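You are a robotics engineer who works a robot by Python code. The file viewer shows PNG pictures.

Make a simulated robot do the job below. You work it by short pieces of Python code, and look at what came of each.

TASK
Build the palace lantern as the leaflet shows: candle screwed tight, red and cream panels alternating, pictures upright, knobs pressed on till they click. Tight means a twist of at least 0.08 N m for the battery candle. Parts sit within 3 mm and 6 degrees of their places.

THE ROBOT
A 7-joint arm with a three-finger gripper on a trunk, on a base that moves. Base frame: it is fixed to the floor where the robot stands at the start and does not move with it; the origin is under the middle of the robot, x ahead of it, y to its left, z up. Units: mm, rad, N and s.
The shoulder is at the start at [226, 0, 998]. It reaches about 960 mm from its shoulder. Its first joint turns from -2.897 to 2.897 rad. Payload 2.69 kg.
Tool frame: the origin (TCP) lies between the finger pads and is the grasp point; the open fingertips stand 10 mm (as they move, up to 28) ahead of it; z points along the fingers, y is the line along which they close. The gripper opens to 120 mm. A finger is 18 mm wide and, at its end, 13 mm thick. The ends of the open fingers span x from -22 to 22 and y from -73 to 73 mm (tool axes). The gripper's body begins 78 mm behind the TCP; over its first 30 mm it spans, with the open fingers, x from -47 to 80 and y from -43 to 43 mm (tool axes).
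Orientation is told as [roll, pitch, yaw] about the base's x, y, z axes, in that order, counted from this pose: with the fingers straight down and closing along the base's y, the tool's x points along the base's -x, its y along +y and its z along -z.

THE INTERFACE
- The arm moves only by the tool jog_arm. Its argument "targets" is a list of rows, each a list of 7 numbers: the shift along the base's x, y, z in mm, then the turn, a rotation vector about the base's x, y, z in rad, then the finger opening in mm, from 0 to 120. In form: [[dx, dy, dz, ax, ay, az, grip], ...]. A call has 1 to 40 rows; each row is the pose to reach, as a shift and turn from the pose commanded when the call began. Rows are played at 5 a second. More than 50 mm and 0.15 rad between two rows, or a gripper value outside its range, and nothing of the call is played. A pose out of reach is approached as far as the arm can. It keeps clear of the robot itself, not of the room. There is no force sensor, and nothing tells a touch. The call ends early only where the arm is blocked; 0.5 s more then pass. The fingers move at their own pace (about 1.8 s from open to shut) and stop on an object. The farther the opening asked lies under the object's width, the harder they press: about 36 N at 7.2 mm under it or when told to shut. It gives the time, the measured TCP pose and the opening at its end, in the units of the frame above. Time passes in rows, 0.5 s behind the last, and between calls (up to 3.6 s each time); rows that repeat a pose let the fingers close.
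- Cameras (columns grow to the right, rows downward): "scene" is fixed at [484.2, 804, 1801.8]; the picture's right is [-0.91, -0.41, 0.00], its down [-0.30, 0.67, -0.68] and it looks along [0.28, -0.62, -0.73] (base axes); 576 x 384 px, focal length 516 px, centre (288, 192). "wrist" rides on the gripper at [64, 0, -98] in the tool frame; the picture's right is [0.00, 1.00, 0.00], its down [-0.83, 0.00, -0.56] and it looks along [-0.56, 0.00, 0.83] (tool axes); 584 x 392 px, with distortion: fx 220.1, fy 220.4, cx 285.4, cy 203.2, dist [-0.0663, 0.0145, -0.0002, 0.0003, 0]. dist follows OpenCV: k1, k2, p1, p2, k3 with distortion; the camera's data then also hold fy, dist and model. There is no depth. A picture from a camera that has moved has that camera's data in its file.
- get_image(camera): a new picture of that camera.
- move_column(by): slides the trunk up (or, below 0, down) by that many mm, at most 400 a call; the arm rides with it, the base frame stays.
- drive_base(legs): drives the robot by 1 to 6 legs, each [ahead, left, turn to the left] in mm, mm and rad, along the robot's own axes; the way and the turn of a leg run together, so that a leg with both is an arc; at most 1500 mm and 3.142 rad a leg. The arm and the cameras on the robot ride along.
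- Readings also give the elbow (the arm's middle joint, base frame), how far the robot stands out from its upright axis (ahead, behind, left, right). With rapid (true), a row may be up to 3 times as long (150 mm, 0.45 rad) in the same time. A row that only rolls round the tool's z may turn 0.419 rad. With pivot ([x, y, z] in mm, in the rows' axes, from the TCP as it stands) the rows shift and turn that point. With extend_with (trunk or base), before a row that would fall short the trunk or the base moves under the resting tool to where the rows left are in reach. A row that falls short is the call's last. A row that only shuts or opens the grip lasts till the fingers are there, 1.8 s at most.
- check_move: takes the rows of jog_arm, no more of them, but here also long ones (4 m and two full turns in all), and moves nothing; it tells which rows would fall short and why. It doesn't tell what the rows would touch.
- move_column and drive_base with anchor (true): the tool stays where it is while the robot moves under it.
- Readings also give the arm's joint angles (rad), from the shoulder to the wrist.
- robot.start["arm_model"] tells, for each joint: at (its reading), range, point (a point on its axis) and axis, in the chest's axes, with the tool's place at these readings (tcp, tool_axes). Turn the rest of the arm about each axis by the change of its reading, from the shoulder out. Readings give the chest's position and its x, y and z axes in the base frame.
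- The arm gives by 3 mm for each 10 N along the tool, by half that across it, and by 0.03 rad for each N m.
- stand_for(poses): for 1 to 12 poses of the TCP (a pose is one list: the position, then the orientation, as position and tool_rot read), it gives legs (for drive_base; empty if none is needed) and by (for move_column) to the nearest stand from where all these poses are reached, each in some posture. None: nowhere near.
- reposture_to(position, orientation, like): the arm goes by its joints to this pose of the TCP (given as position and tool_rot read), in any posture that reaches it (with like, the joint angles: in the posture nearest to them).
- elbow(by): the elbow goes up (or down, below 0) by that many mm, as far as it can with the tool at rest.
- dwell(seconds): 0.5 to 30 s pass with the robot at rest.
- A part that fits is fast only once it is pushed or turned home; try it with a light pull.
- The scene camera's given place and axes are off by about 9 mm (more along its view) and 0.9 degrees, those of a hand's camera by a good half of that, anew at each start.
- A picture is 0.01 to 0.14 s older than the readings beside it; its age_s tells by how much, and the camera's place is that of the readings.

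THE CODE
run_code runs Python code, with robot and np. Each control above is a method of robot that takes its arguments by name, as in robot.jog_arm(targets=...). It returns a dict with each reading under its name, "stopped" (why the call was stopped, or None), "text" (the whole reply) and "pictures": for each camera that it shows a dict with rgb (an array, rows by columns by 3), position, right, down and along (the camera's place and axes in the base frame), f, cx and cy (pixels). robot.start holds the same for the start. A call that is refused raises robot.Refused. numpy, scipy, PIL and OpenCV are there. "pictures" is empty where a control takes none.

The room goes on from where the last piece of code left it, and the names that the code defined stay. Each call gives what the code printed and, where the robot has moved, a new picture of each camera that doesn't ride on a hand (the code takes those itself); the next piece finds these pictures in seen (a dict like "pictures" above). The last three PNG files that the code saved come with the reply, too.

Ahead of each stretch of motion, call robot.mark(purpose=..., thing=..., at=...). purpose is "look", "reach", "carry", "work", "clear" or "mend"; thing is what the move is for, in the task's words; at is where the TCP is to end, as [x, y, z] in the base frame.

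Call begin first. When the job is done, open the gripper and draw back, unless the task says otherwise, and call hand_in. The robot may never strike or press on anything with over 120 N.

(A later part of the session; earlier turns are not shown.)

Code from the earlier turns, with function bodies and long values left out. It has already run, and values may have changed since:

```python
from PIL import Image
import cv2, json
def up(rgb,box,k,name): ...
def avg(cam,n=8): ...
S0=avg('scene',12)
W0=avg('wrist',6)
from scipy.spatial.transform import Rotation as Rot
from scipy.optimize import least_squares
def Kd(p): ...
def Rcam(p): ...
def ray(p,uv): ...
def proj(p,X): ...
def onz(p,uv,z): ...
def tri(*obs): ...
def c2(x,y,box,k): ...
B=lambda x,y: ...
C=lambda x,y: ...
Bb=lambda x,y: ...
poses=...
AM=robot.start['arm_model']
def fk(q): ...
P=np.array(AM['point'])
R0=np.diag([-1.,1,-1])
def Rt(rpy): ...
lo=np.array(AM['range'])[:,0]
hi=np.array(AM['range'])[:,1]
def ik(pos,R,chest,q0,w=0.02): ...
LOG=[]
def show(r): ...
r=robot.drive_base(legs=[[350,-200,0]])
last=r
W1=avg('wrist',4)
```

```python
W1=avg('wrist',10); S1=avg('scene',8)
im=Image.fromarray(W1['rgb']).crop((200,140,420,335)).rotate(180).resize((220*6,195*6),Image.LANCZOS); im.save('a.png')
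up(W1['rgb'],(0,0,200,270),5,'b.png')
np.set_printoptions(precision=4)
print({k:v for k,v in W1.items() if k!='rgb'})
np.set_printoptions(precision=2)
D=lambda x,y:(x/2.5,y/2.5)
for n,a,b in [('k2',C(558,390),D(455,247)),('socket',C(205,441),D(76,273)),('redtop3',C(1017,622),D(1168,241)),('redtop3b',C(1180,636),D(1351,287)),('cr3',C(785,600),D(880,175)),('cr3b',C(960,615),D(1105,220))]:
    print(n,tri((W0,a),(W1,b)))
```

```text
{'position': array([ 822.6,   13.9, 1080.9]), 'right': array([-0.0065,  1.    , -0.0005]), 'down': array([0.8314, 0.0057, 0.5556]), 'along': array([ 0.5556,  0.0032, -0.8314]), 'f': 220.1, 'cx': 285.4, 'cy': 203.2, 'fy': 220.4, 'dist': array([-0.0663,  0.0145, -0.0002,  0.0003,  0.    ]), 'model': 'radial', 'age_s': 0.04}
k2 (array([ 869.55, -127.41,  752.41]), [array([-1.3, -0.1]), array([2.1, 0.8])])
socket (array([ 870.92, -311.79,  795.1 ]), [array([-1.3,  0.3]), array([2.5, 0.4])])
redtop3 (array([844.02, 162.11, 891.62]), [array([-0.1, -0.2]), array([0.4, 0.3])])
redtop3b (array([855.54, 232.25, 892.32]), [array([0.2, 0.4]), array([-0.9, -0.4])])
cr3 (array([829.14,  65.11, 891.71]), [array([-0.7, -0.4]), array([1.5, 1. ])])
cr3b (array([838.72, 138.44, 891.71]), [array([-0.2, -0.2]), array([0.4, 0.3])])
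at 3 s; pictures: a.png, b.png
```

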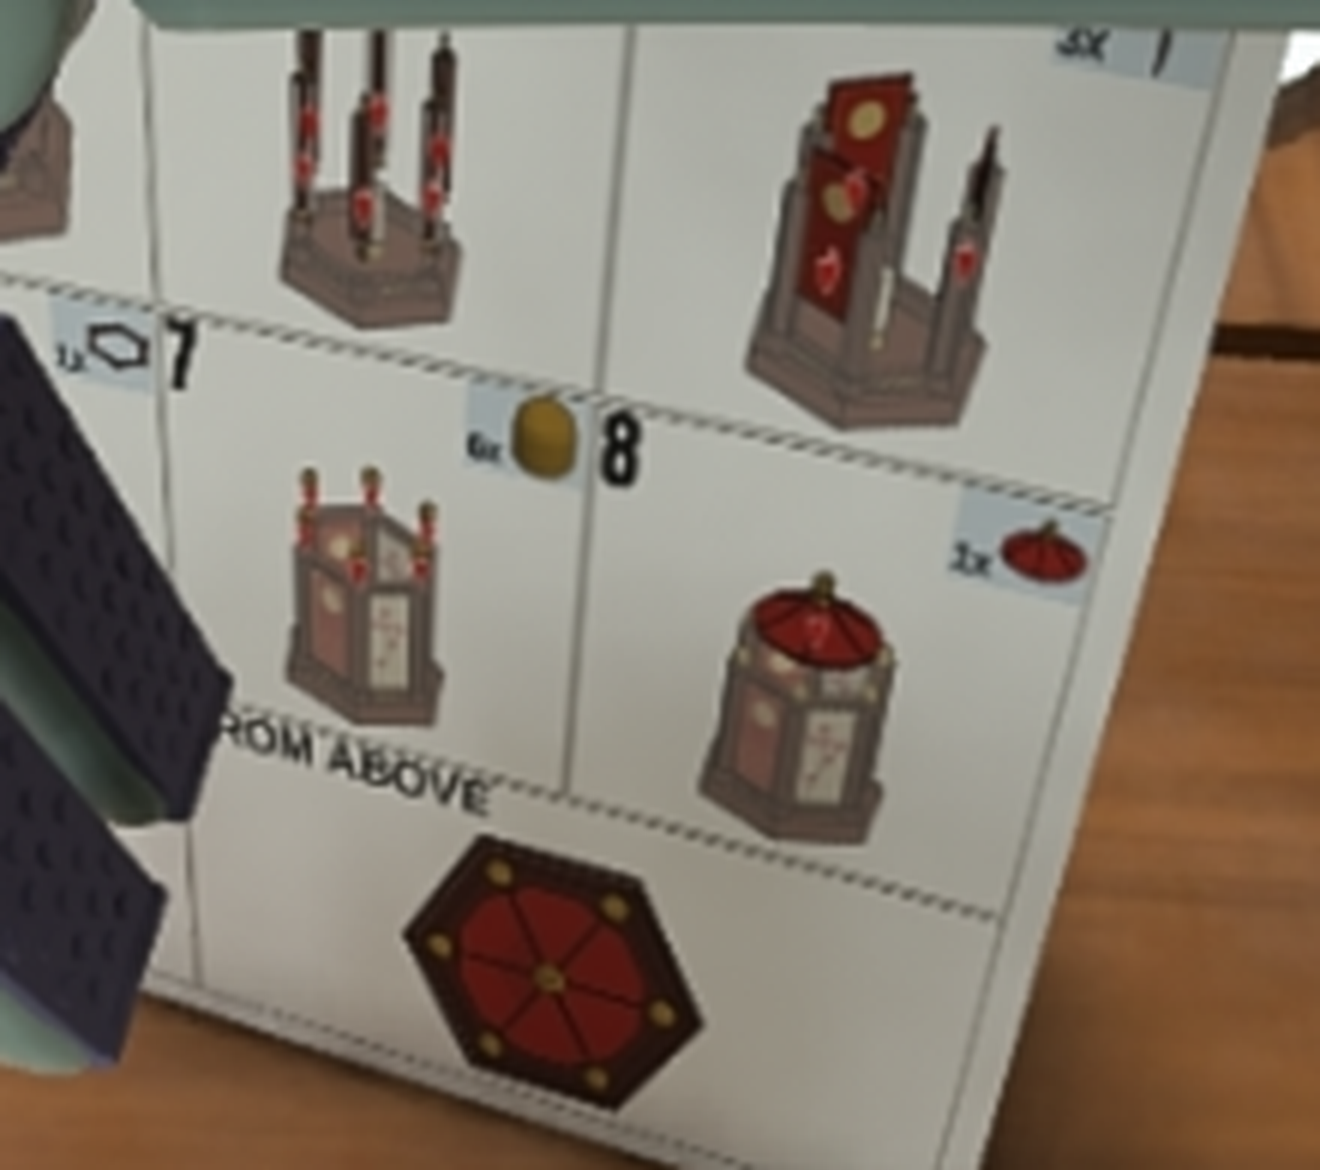

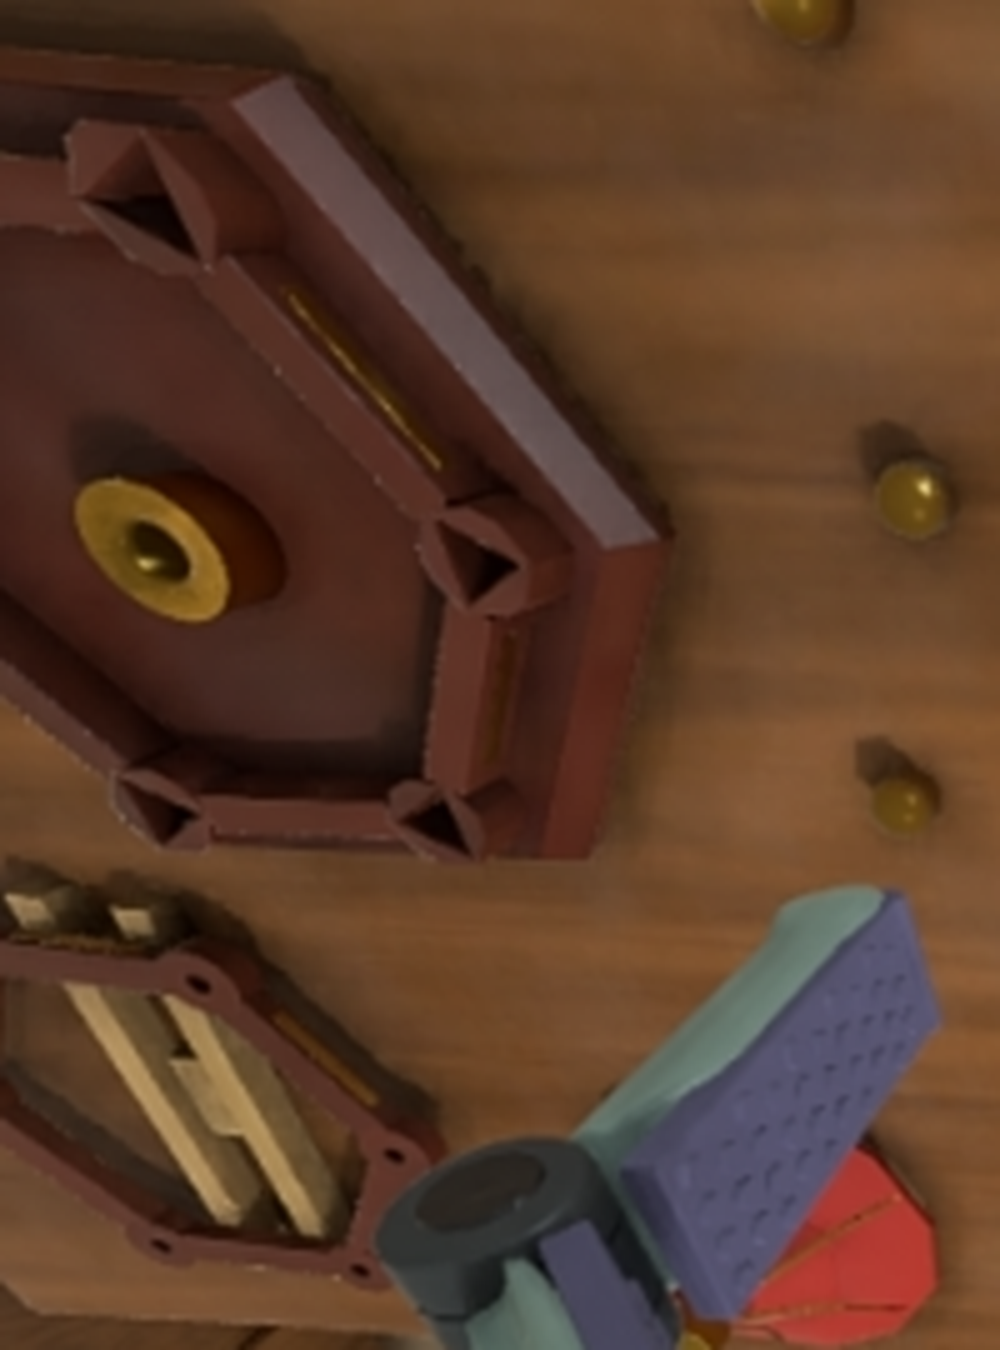

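```python
# pixel coords: my clicks are in edge-based coords (0..W); check the convention by fit
E=lambda x,y:c2(x,y,(0,0),5)
def adj(p,d):
    q=dict(p);R=Rcam(p);q['position']=np.array(p['position'])+R@d[:3];R=R@Rot.from_rotvec(d[3:]).as_matrix()
    q['right'],q['down'],q['along']=R.T;return q
PIC={'S':S0,'W0':W0,'W1':W1}
OBS={'kc':{'S':B(255,1038),'W0':C(1503,222)},
'k4':{'S':B(597,375),'W0':C(742,330)},
'k2':{'S':B(467,173),'W0':C(558,390),'W1':E(912,497)},
'k1':{'S':B(342,95),'W1':E(900,800)},
'rack1':{'S':B(412,826),'W0':C(1260,194)},'rack2':{'S':B(632,540),'W0':C(828,138)},
'rack3':{'S':B(116,653),'W1':D(1101,295)},
'r1a':{'S':B(372,605),'W0':C(1242,490)},'r1b':{'S':B(470,497),'W0':C(1038,472)},
'c1a':{'S':B(498,452),'W0':C(975,463)},'c1b':{'S':B(586,357),'W0':C(762,440)},
'r3b':{'S':B(268,386),'W0':C(1017,622),'W1':D(1168,241)},'r3a':{'S':B(170,490),'W0':C(1180,636),'W1':D(1351,287)},
'c3b':{'S':B(388,256),'W0':C(785,600),'W1':D(880,175)},'c3a':{'S':B(298,349),'W0':C(960,615),'W1':D(1105,220)},
'sock':{'S':Bb(649,563),'W0':C(205,441),'W1':E(153,549)},
'leafbr':{'S':B(326,277),'W0':C(753,431),'W1':D(653,315)},
'h1':{'S':Bb(313,404),'W1':E(395,1155)},'h2':{'S':Bb(470,405),'W1':E(198,981)},'h3':{'S':Bb(245,317),'W1':E(361,1269)},'h4':{'S':Bb(336,238),'W1':E(161,1245)},
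}
def bundle(PIC,OBS,sig=0.5,verbose=True):
    names=[n for n in OBS if len(OBS[n])>1]; wn=[k for k in PIC if k[0]=='W']
    X0=np.array([tri(*[(PIC[k],uv) for k,uv in OBS[n].items()])[0] for n in names])
    def un(x):
        cams={}
        for k in PIC:
            if k[0]=='S': cams[k]=adj(PIC[k],x[:6])
            else: i=wn.index(k); cams[k]=adj(adj(PIC[k],x[12+6*i:18+6*i]),x[6:12])
        return cams,x[12+6*len(wn):].reshape(-1,3)
    def f(x):
        cams,X=un(x);r=[]
        for k in PIC:
            idx=[i for i,n in enumerate(names) if k in OBS[n]]
            if idx: r.append(((proj(cams[k],X[idx])-np.array([OBS[names[i]][k] for i in idx]))/sig).ravel())
        r+= [x[:3]/9,x[3:6]/0.016,x[6:9]/4,x[9:12]/0.008]
        r.append((x[12:12+6*len(wn)].reshape(-1,6)/np.array([.5,.5,.5,.002,.002,.002])).ravel())
        return np.concatenate(r)
    x0=np.r_[np.zeros(12+6*len(wn)),X0.ravel()]
    r=least_squares(f,x0,loss='soft_l1',f_scale=2,x_scale='jac');cams,X=un(r.x)
    if verbose:
        print('scene',r.x[:3],r.x[3:6]*57.3,'wrist',r.x[6:9],r.x[9:12]*57.3,'cost',r.cost)
        for n,x in zip(names,X): print(n,x,{k:np.round(proj(cams[k],x)[0]-uv,1).tolist() for k,uv in OBS[n].items()})
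    return r.x,cams,dict(zip(names,X))
xb,cams,PT=bundle(PIC,OBS)
Sc=cams['S']
for n,uv,z in [('candle foot',Bb(762,298),775),('p1',Bb(816,382),775),('p2',Bb(911,413),775),('p3',Bb(1005,444),775),('p4',Bb(862,324),775),('p5',Bb(952,352),775),('p6',Bb(1045,380),775)]: print(n,onz(Sc,uv,z))
for z in (900,920,940): print(z,onz(Sc,Bb(843,122),z),onz(Sc,Bb(1090,118),z))
for z in (820,840,860): print(z,onz(Sc,Bb(770,175),z))
```

```text
scene [ 3.32  6.46 -9.33] [-0.9   0.46 -0.33] wrist [-1.59  0.97  1.11] [-0.4  -0.37  0.26] cost 18.81848899573954
kc [744.07 384.91 754.57] {'S': [0.1, 0.2], 'W0': [-0.1, 0.2]}
k4 [723.67  53.28 844.68] {'S': [-0.2, 1.3], 'W0': [-0.5, 0.3]}
k2 [ 871.38 -131.22  755.16] {'S': [-0.1, -0.4], 'W0': [-0.2, -0.2], 'W1': [0.2, -0.0]}
k1 [ 962.21 -158.89  753.55] {'S': [0.3, 0.1], 'W1': [0.0, 0.1]}
rack1 [724.45 264.7  757.23] {'S': [0.1, 0.3], 'W0': [-0.1, 0.2]}
rack2 [692.99  68.7  755.47] {'S': [-0.0, -0.7], 'W0': [0.3, -0.3]}
rack3 [894.46 236.63 755.23] {'S': [0.0, 0.0], 'W1': [0.0, 0.0]}
r1a [752.12 246.26 893.41] {'S': [0.0, 0.1], 'W0': [-0.0, 0.0]}
r1b [737.96 174.68 895.34] {'S': [0.0, -1.2], 'W0': [0.4, -0.3]}
c1a [734.4  152.01 895.36] {'S': [-0.0, 1.0], 'W0': [-0.3, 0.3]}
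c1b [720.09  81.87 897.17] {'S': [0.1, -0.4], 'W0': [0.2, -0.1]}
r3b [847.1  156.88 894.1 ] {'S': [-0.2, -0.2], 'W0': [-0.1, -0.2], 'W1': [0.1, -0.0]}
r3a [859.38 227.38 894.25] {'S': [-0.0, -0.4], 'W0': [0.5, 0.1], 'W1': [-0.1, -0.1]}
c3b [831.34  60.86 894.53] {'S': [-0.3, -0.4], 'W0': [-0.1, -0.3], 'W1': [0.1, -0.0]}
c3a [841.77 133.27 894.79] {'S': [0.4, 0.6], 'W0': [-0.1, 0.2], 'W1': [-0.0, 0.1]}
sock [ 872.07 -317.01  797.01] {'S': [0.0, 0.3], 'W0': [0.2, -0.0], 'W1': [-0.2, 0.1]}
leafbr [909.39 -24.5  753.46] {'S': [-0.3, 0.5], 'W0': [-0.1, 0.3], 'W1': [-0.2, -0.2]}
h1 [1090.53 -381.79  782.8 ] {'S': [0.2, -0.3], 'W1': [0.2, -0.0]}
h2 [1021.54 -432.44  768.14] {'S': [0.0, -0.0], 'W1': [0.0, 0.0]}
h3 [1165.74 -449.02  772.35] {'S': [0.3, -0.3], 'W1': [0.2, 0.0]}
h4 [1154.27 -537.34  771.18] {'S': [-0.3, 0.2], 'W1': [-0.2, -0.1]}
candle foot [ 908.87 -582.17  775.  ]
p1 [ 855.06 -522.01  775.  ]
p2 [ 799.16 -517.74  775.  ]
p3 [ 744.9  -513.35  775.  ]
p4 [ 849.71 -582.71  775.  ]
p5 [ 796.05 -579.16  775.  ]
p6 [ 741.92 -576.38  775.  ]
900 [ 872.41 -578.05  900.  ] [ 754.83 -637.07  900.  ]
920 [ 863.65 -547.29  920.  ] [ 748.68 -605.    920.  ]
940 [ 854.9  -516.52  940.  ] [ 742.53 -572.93  940.  ]
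820 [ 926.77 -632.77  820.  ]
840 [ 917.63 -603.4   840.  ]
860 [ 908.48 -574.02  860.  ]
at 3 s; pictures: none, as the robot has not moved
```

```python
class St: pass
st=St(); st.p=np.array([886.4,15.3,980.8]); st.o=np.array([0,0,0.005]); st.g=120.
def Rof(o): return Rot.from_rotvec([o[0],o[1],0]).as_matrix()@Rot.from_rotvec([0,0,o[2]]).as_matrix()@R0
def plan(wps,v=45,w=0.14,blend=40,ease=True):
    # wps: list of (pos, ori or yaw or None, grip or None)
    Q=[np.r_[st.p,st.o,st.g]]
    for wp in wps:
        p,o,g=(list(wp)+[None,None])[:3]
        q=Q[-1].copy()
        if p is not None:q[:3]=p
        if o is not None:q[3:6]=[0,0,o] if np.isscalar(o) else o
        if g is not None:q[6]=g
        Q.append(q)
    D=[Q[0]]
    for i in range(1,len(Q)-1):
        a,b,c=Q[i-1],Q[i],Q[i+1]
        fa=min(.5,blend/max(np.linalg.norm(b[:3]-a[:3]),1e-6));fc=min(.5,blend/max(np.linalg.norm(c[:3]-b[:3]),1e-6))
        s=b+(a-b)*fa;e=b+(c-b)*fc
        for t in np.linspace(0,1,9): D.append((1-t)**2*s+2*t*(1-t)*b+t*t*e)
    D.append(Q[-1]);D=np.array(D);d=np.diff(D,axis=0)
    c=np.maximum.reduce([np.linalg.norm(d[:,:3],axis=1)/v,np.linalg.norm(d[:,3:6],axis=1)/w,np.abs(d[:,6])/20])+1e-9
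    s=np.r_[0,np.cumsum(c)];T=s[-1]
    if ease and T>2:
        n=int(np.ceil(T+1));wt=np.ones(n);wt[0]=wt[-1]=.5
    else: n=max(1,int(np.ceil(T-1e-6)));wt=np.ones(n)
    u=np.cumsum(wt)/wt.sum()*T
    return np.stack([np.interp(u,s,D[:,j]) for j in range(7)],1)
def torows(A):
    Rs=Rof(st.o);rows=[];prev=np.zeros(3)
    for q in A:
        rv=Rot.from_matrix(Rof(q[3:6])@Rs.T).as_rotvec();th=np.linalg.norm(rv)
        if th>1e-6:
            cs=[rv*(th+k*2*np.pi)/th for k in (-1,0,1)];rv=min(cs,key=lambda c:np.linalg.norm(c-prev))
        prev=rv;rows.append([*map(float,q[:3]-st.p),*map(float,rv),float(np.clip(q[6],0,120))])
    return rows
def meas(r):
    R=Rt(r['tool_rot']);return np.array(r['position']),R
def play(A,quiet=False):
    global last
    for i in range(0,len(A),40):
        a=A[i:i+40];r=robot.jog_arm(targets=torows(a));last=r
        if r['stopped']:
            print('STOPPED',r['text']);return r
        st.p=a[-1,:3].copy();st.o=a[-1,3:6].copy();st.g=a[-1,6]
    p,R=meas(r);e=Rot.from_matrix(R@Rof(st.o).T).as_rotvec()
    LOG.append((st.p.copy(),st.o.copy(),p-st.p,e,r['width']))
    if not quiet: print('t',r['clock'],'cmd',st.p,st.o,'err',p-st.p,'mrad',e*1000,'w',r['width'],'q',r['joint angles'],'elb',r['elbow'],'chest z',r['chest position'][2])
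    extra=[l for l in r['text'].split('\n') if l.split(':')[0] not in ('clock','position','tool_rot','width','joint angles','elbow','trunk travel left (down, up)','robot x, y, heading','stands out','chest position','chest axes')]
    if extra: print(extra)
    return r
def go(*wps,hold=0,quiet=False,**k):
    A=plan(wps,**k)
    if hold:A=np.r_[A,np.repeat(A[-1:],hold,0)]
    return play(A,quiet)
def chk(*wps,**k):
    A=plan(wps,**k);idx=np.unique(np.linspace(0,len(A)-1,min(40,len(A))).round().astype(int))
    print(len(A),robot.check_move(targets=torows(A[idx]))['text'])
WP={}
def snap(name,n=5,k=2.5,f='a.png'):
    p=avg('wrist',n);p['tcp'],p['Rtool']=meas(last);p['cmd']=(st.p.copy(),st.o.copy());p['width']=last['width'];p['q']=last['joint angles'];p['chest']=last['chest position'];WP[name]=p
    if f: up(p['rgb'],None,k,f)
    return p
chk(([880,-290,1000],-1.57),([909,-582,1000],-3.14))
robot.mark(purpose='reach',thing='candle',at=[909,-582,838])
go(([880,-290,1000],-1.57))
W2=snap('W2')
```

```text
24 every row is in reach
t 5.8 cmd [ 880. -290. 1000.] [ 0.    0.   -1.57] err [-0.7 -1.1  0.5] mrad [5.   1.01 1.  ] w 119.9 q [1.518, 1.901, -1.002, 2.189, -0.955, 1.798, -0.726] elb [629.4, -531.9, 1134.5] chest z 997.7
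["joints allow a turn about the tool's z of: [0.175, -2.269]"]
at 6 s; pictures: scene, a.png
```

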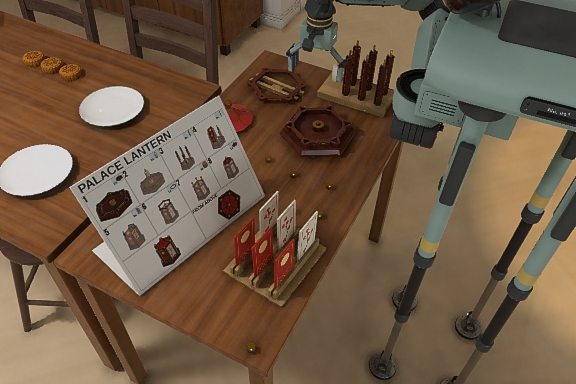

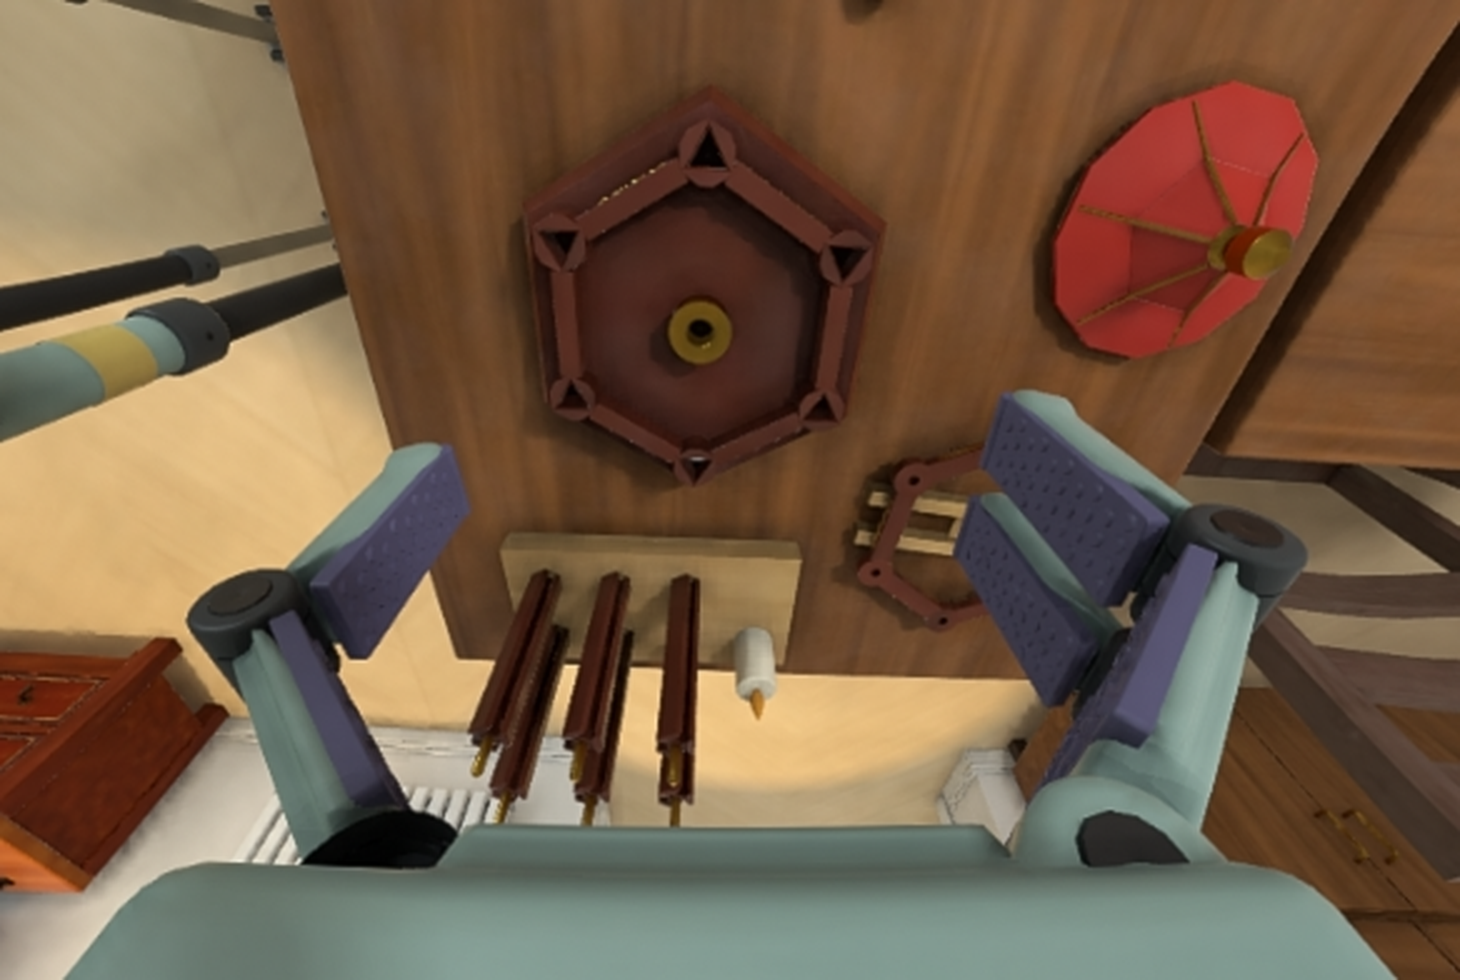

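```python
print(last['text'])
chk((None,-3.14)); chk((None,-5.0)); chk((None,0.5))
chk(([872,-317,860],-1.57),(None,-5.0))
chk(([909,-582,1000],-3.14),([909,-582,838],None))
up(W2['rgb'],(200,25,365,205),7,'a.png')
up(W2['rgb'],(175,200,335,335),8,'b.png')
```

```text
clock: 5.8
position: [879.3, -291.1, 1000.5]
tool_rot: [-0.001, 0.005, -1.569]
width: 119.9
joint angles: [1.518, 1.901, -1.002, 2.189, -0.955, 1.798, -0.726]
elbow: [629.4, -531.9, 1134.5]
joints allow a turn about the tool's z of: [0.175, -2.269]
trunk travel left (down, up): [-575.0, 38.0]
robot x, y, heading: [355.5, -196.7, 0.006]
stands out: [607.0, 306.0, 306.0, 408.0]
chest position: [480.3, -199.0, 997.7]
chest axes: [[1.0, 0.0031, 0.0001], [-0.0031, 1.0, 0.0001], [-0.0001, -0.0001, 1.0]]
13 every row is in reach
26 every row is in reach
16 every row is in reach
28 every row is in reach
16 every row is in reach
at 6 s; pictures: scene, a.png, b.png
```

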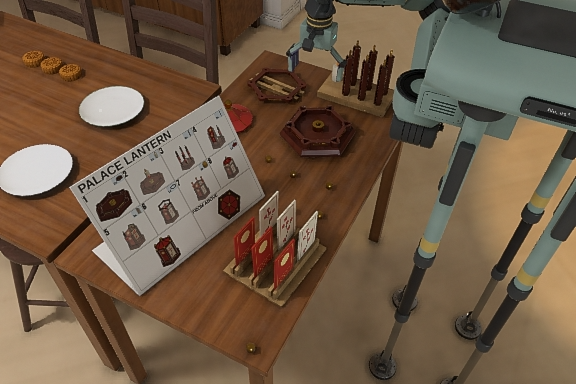

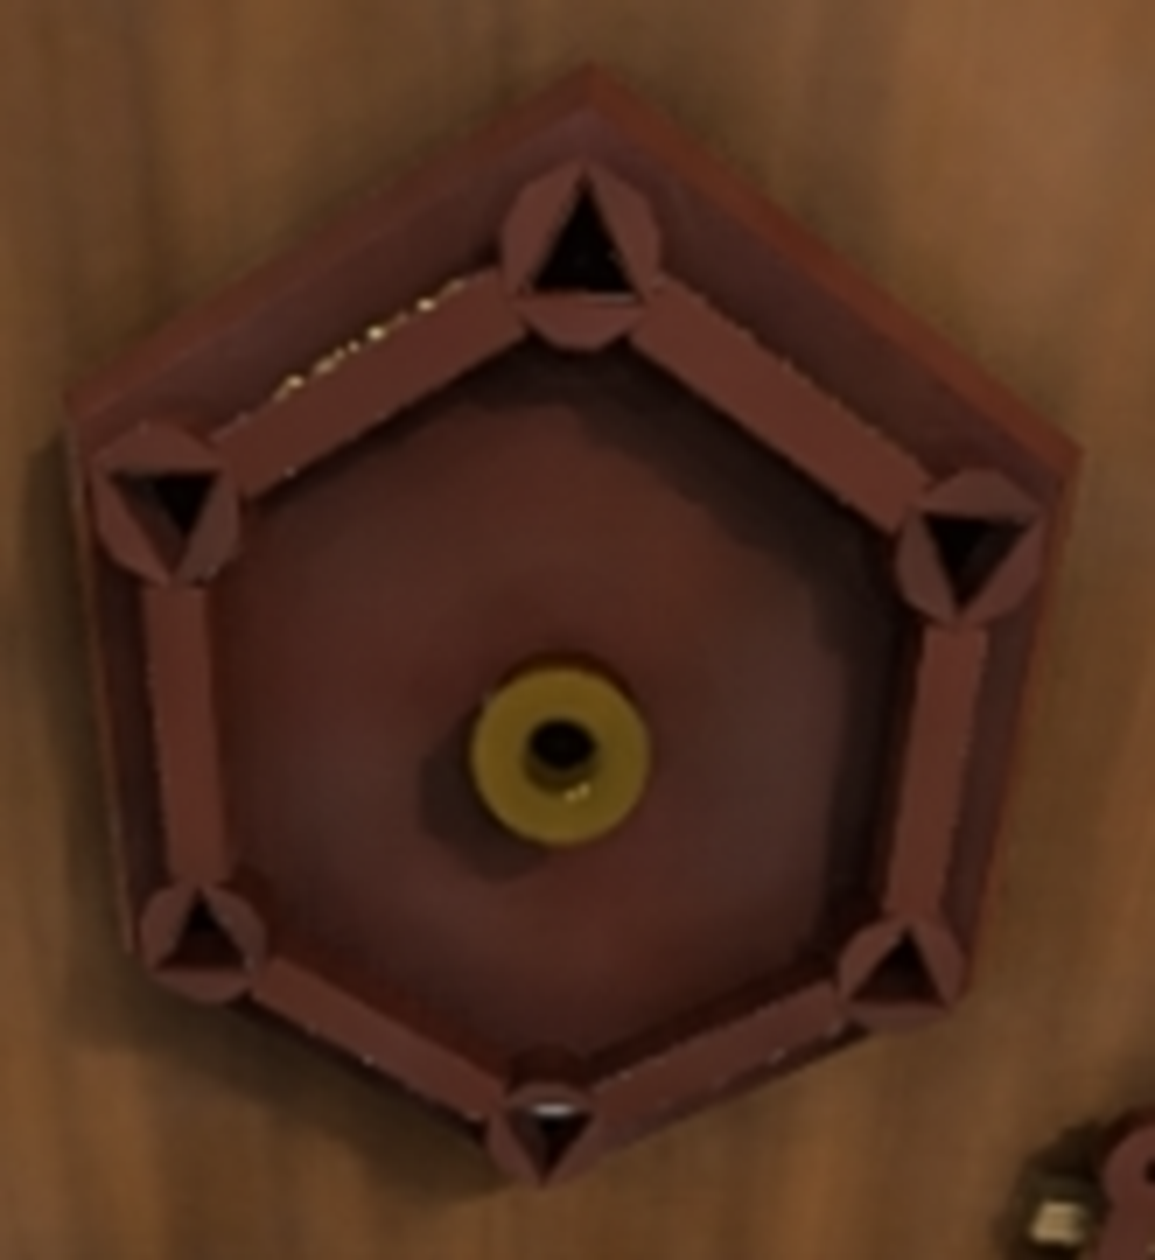

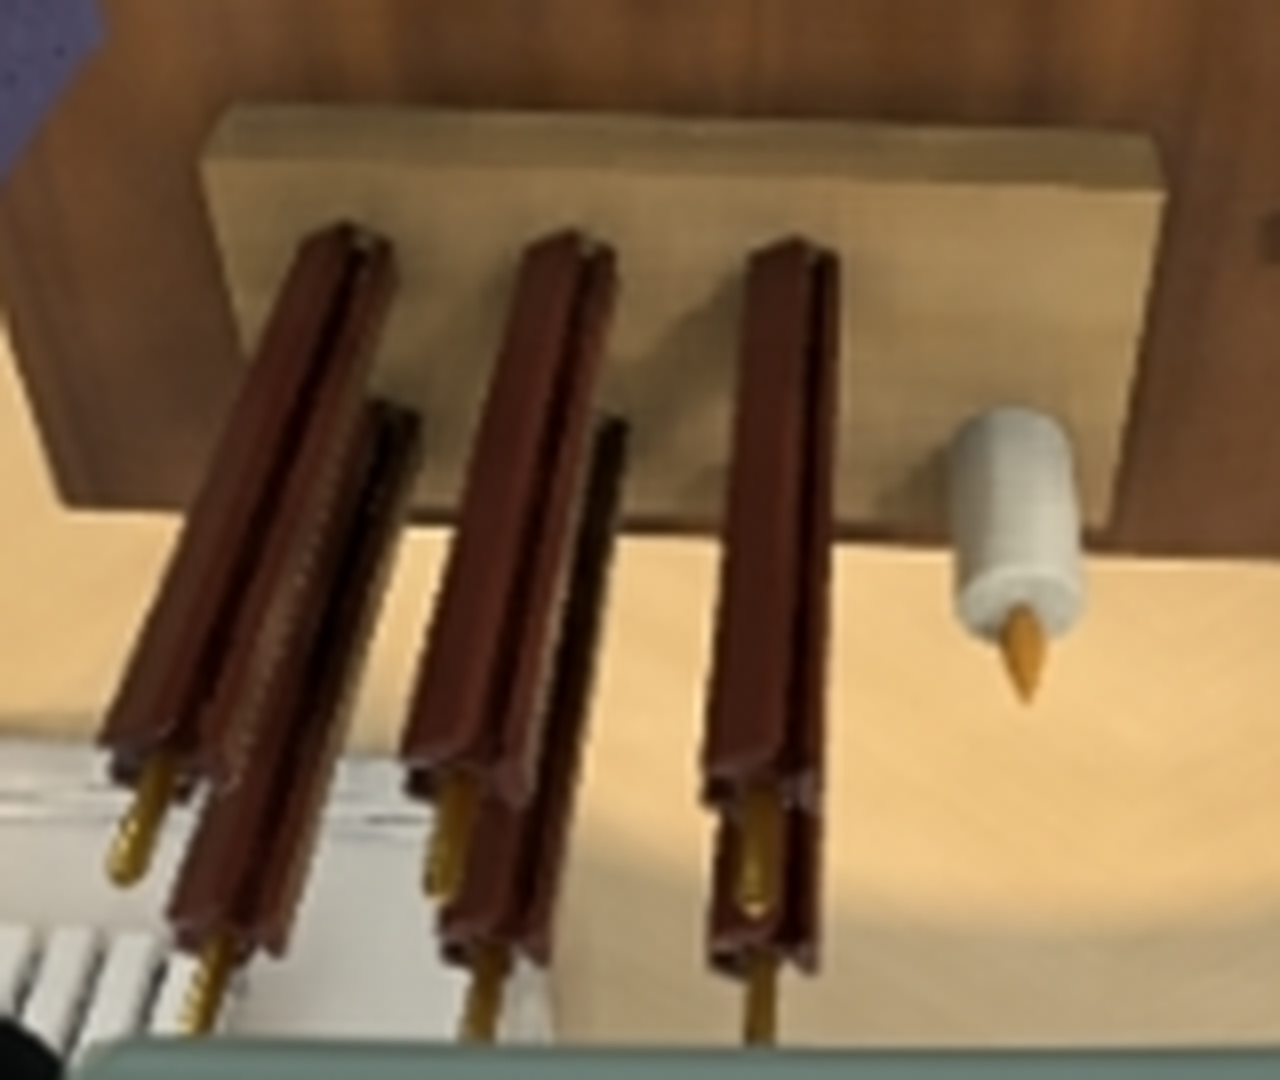

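```python
go(([905,-500,990],-2.75),([910,-582,965],-3.14))
W3=snap('W3',8)
up(W3['rgb'],(180,60,400,335),5,'b.png')
```

```text
t 8.9 cmd [ 910. -582.  965.] [ 0.    0.   -3.14] err [ 0.9 -1.1 -0.9] mrad [ 3. -3.  0.] w 119.9 q [1.745, 1.944, -1.395, 1.63, -1.18, 1.709, -0.052] elb [559.5, -532.6, 1134.7] chest z 999.2
["joints allow a turn about the tool's z of: [0.0, -2.967]"]
at 9 s; pictures: scene, a.png, b.png
```

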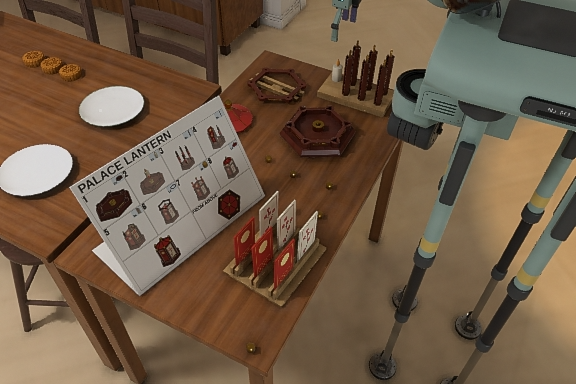

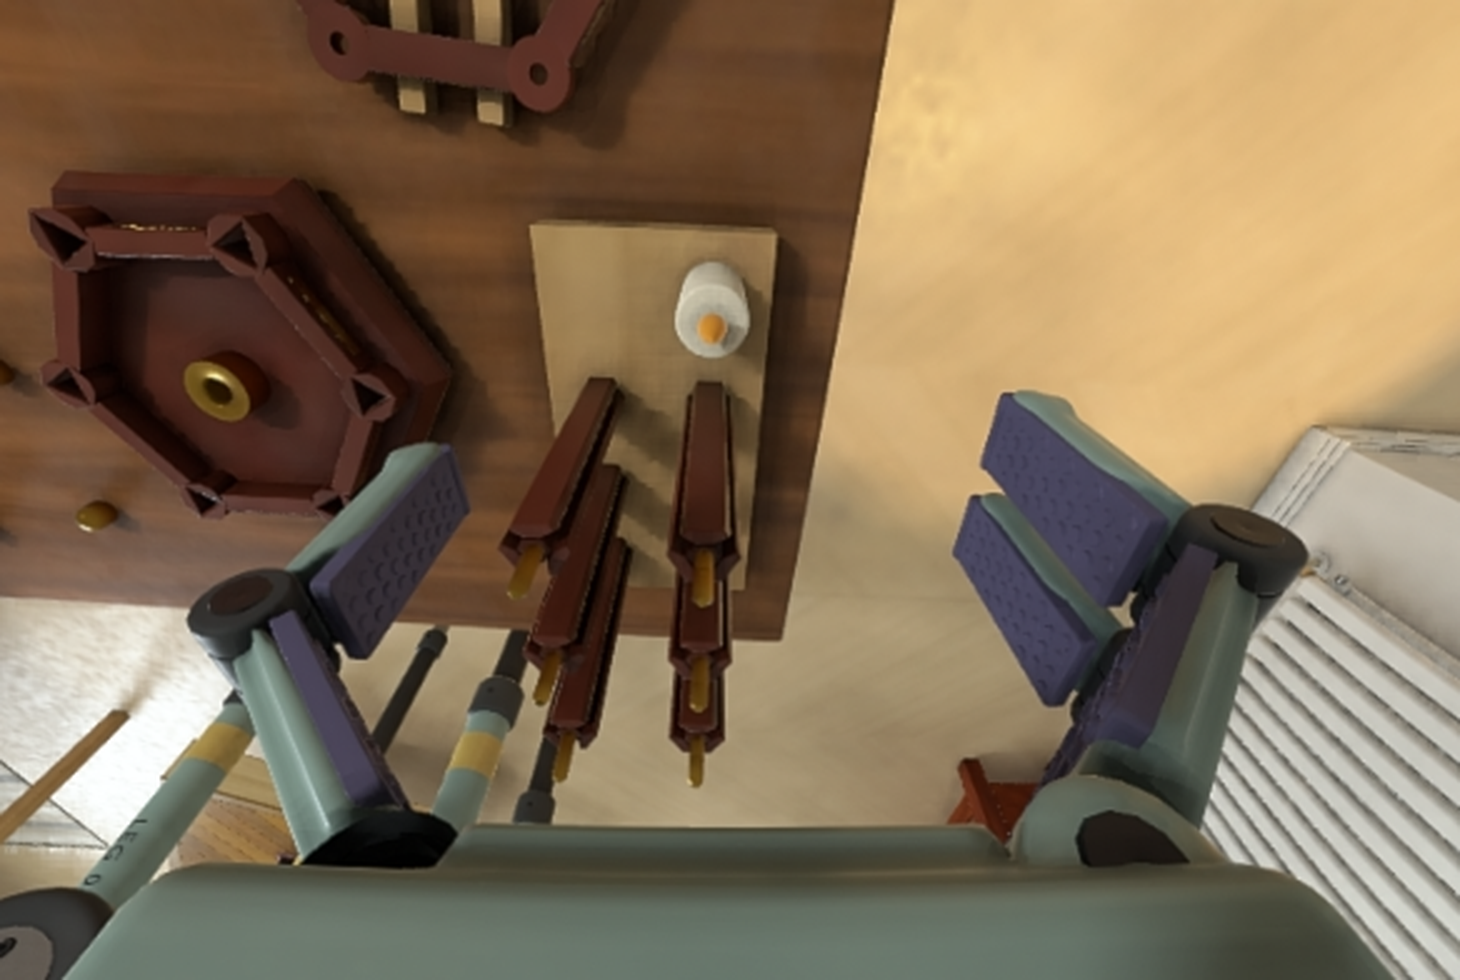

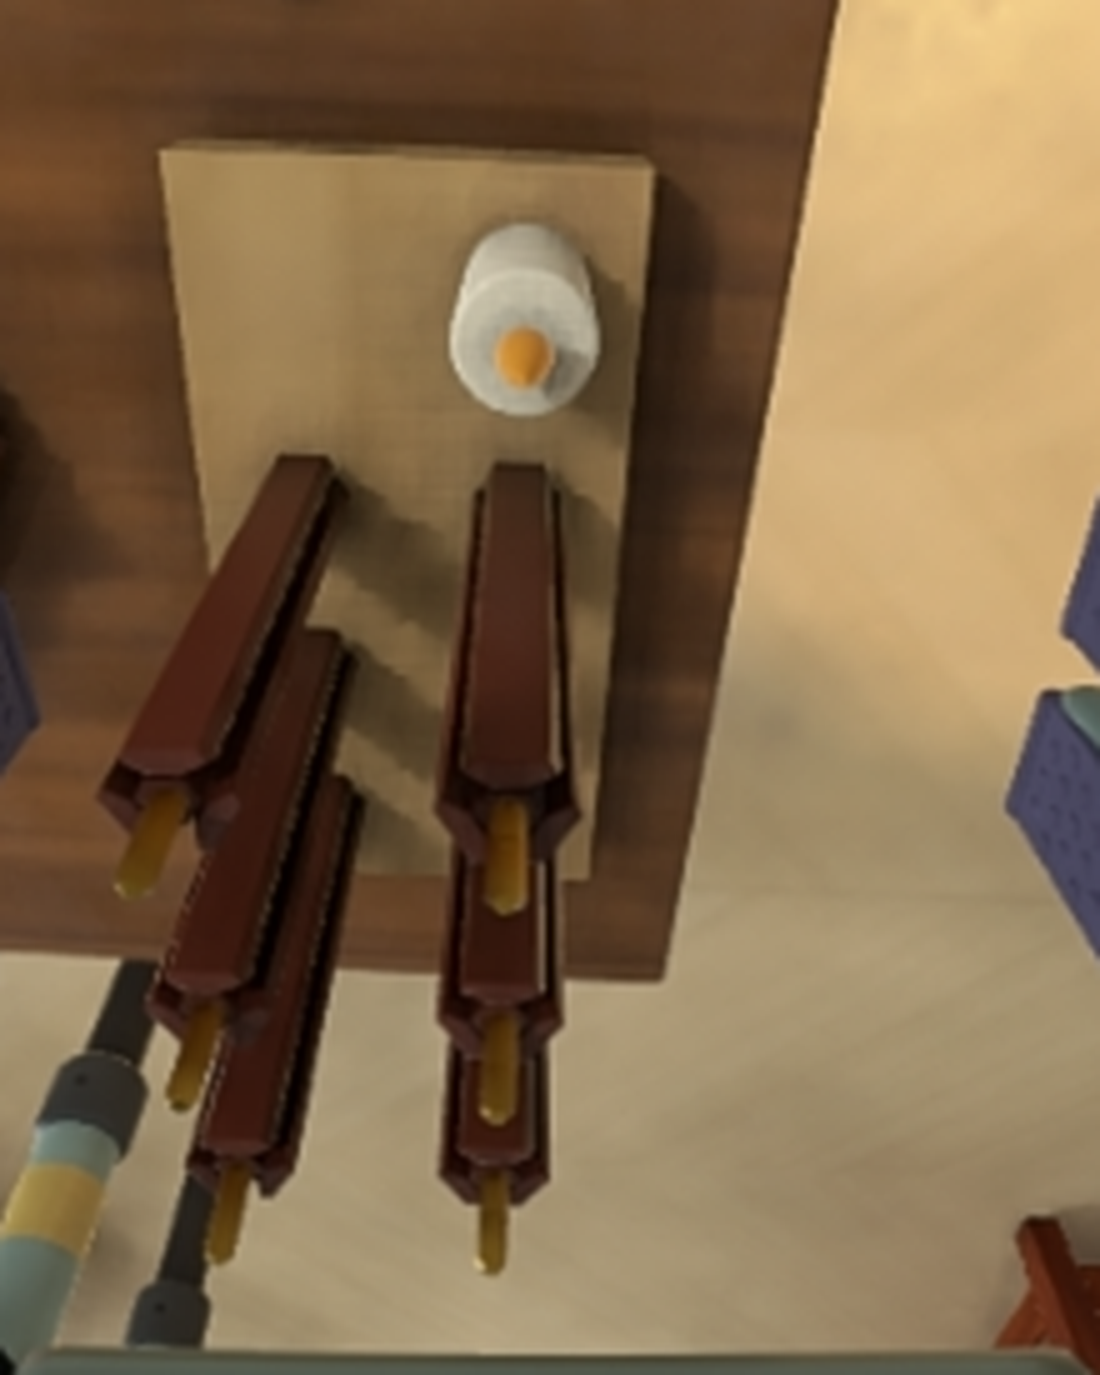

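```python
def crop(p,box,k,name,gamma=1.0,pts=None,lines=None,grid=0):
    rgb=p['rgb'].astype(float)/255
    rgb=(np.clip(rgb,0,1)**gamma*255).astype(np.uint8)
    im=Image.fromarray(rgb).crop(box);im=np.array(im.resize((int(im.width*k),int(im.height*k)),Image.BICUBIC))
    T=lambda uv:tuple(int(round(c*16)) for c in ((uv[0]-box[0])*k-.5,(uv[1]-box[1])*k-.5))
    if pts is not None:
        for uv in pts:
            if np.all(np.abs(uv)<3000): cv2.circle(im,T(uv),32,(0,255,0),-1,cv2.LINE_AA,4)
    for L in (lines or []):
        for a,b in zip(L[:-1],L[1:]):
            if np.all(np.abs(np.r_[a,b])<3000): cv2.line(im,T(a),T(b),(0,255,255),1,cv2.LINE_AA,4)
    if name: Image.fromarray(im).save(name)
    return im
crop(W3,(0,60,190,215),7,'a.png',0.6)
crop(W2,(200,25,365,205),7,'b.png',0.6)
crop(W3,(190,200,310,325),10,'c.png',0.6)
```

```text
at 9 s; pictures: a.png, b.png, c.png
```

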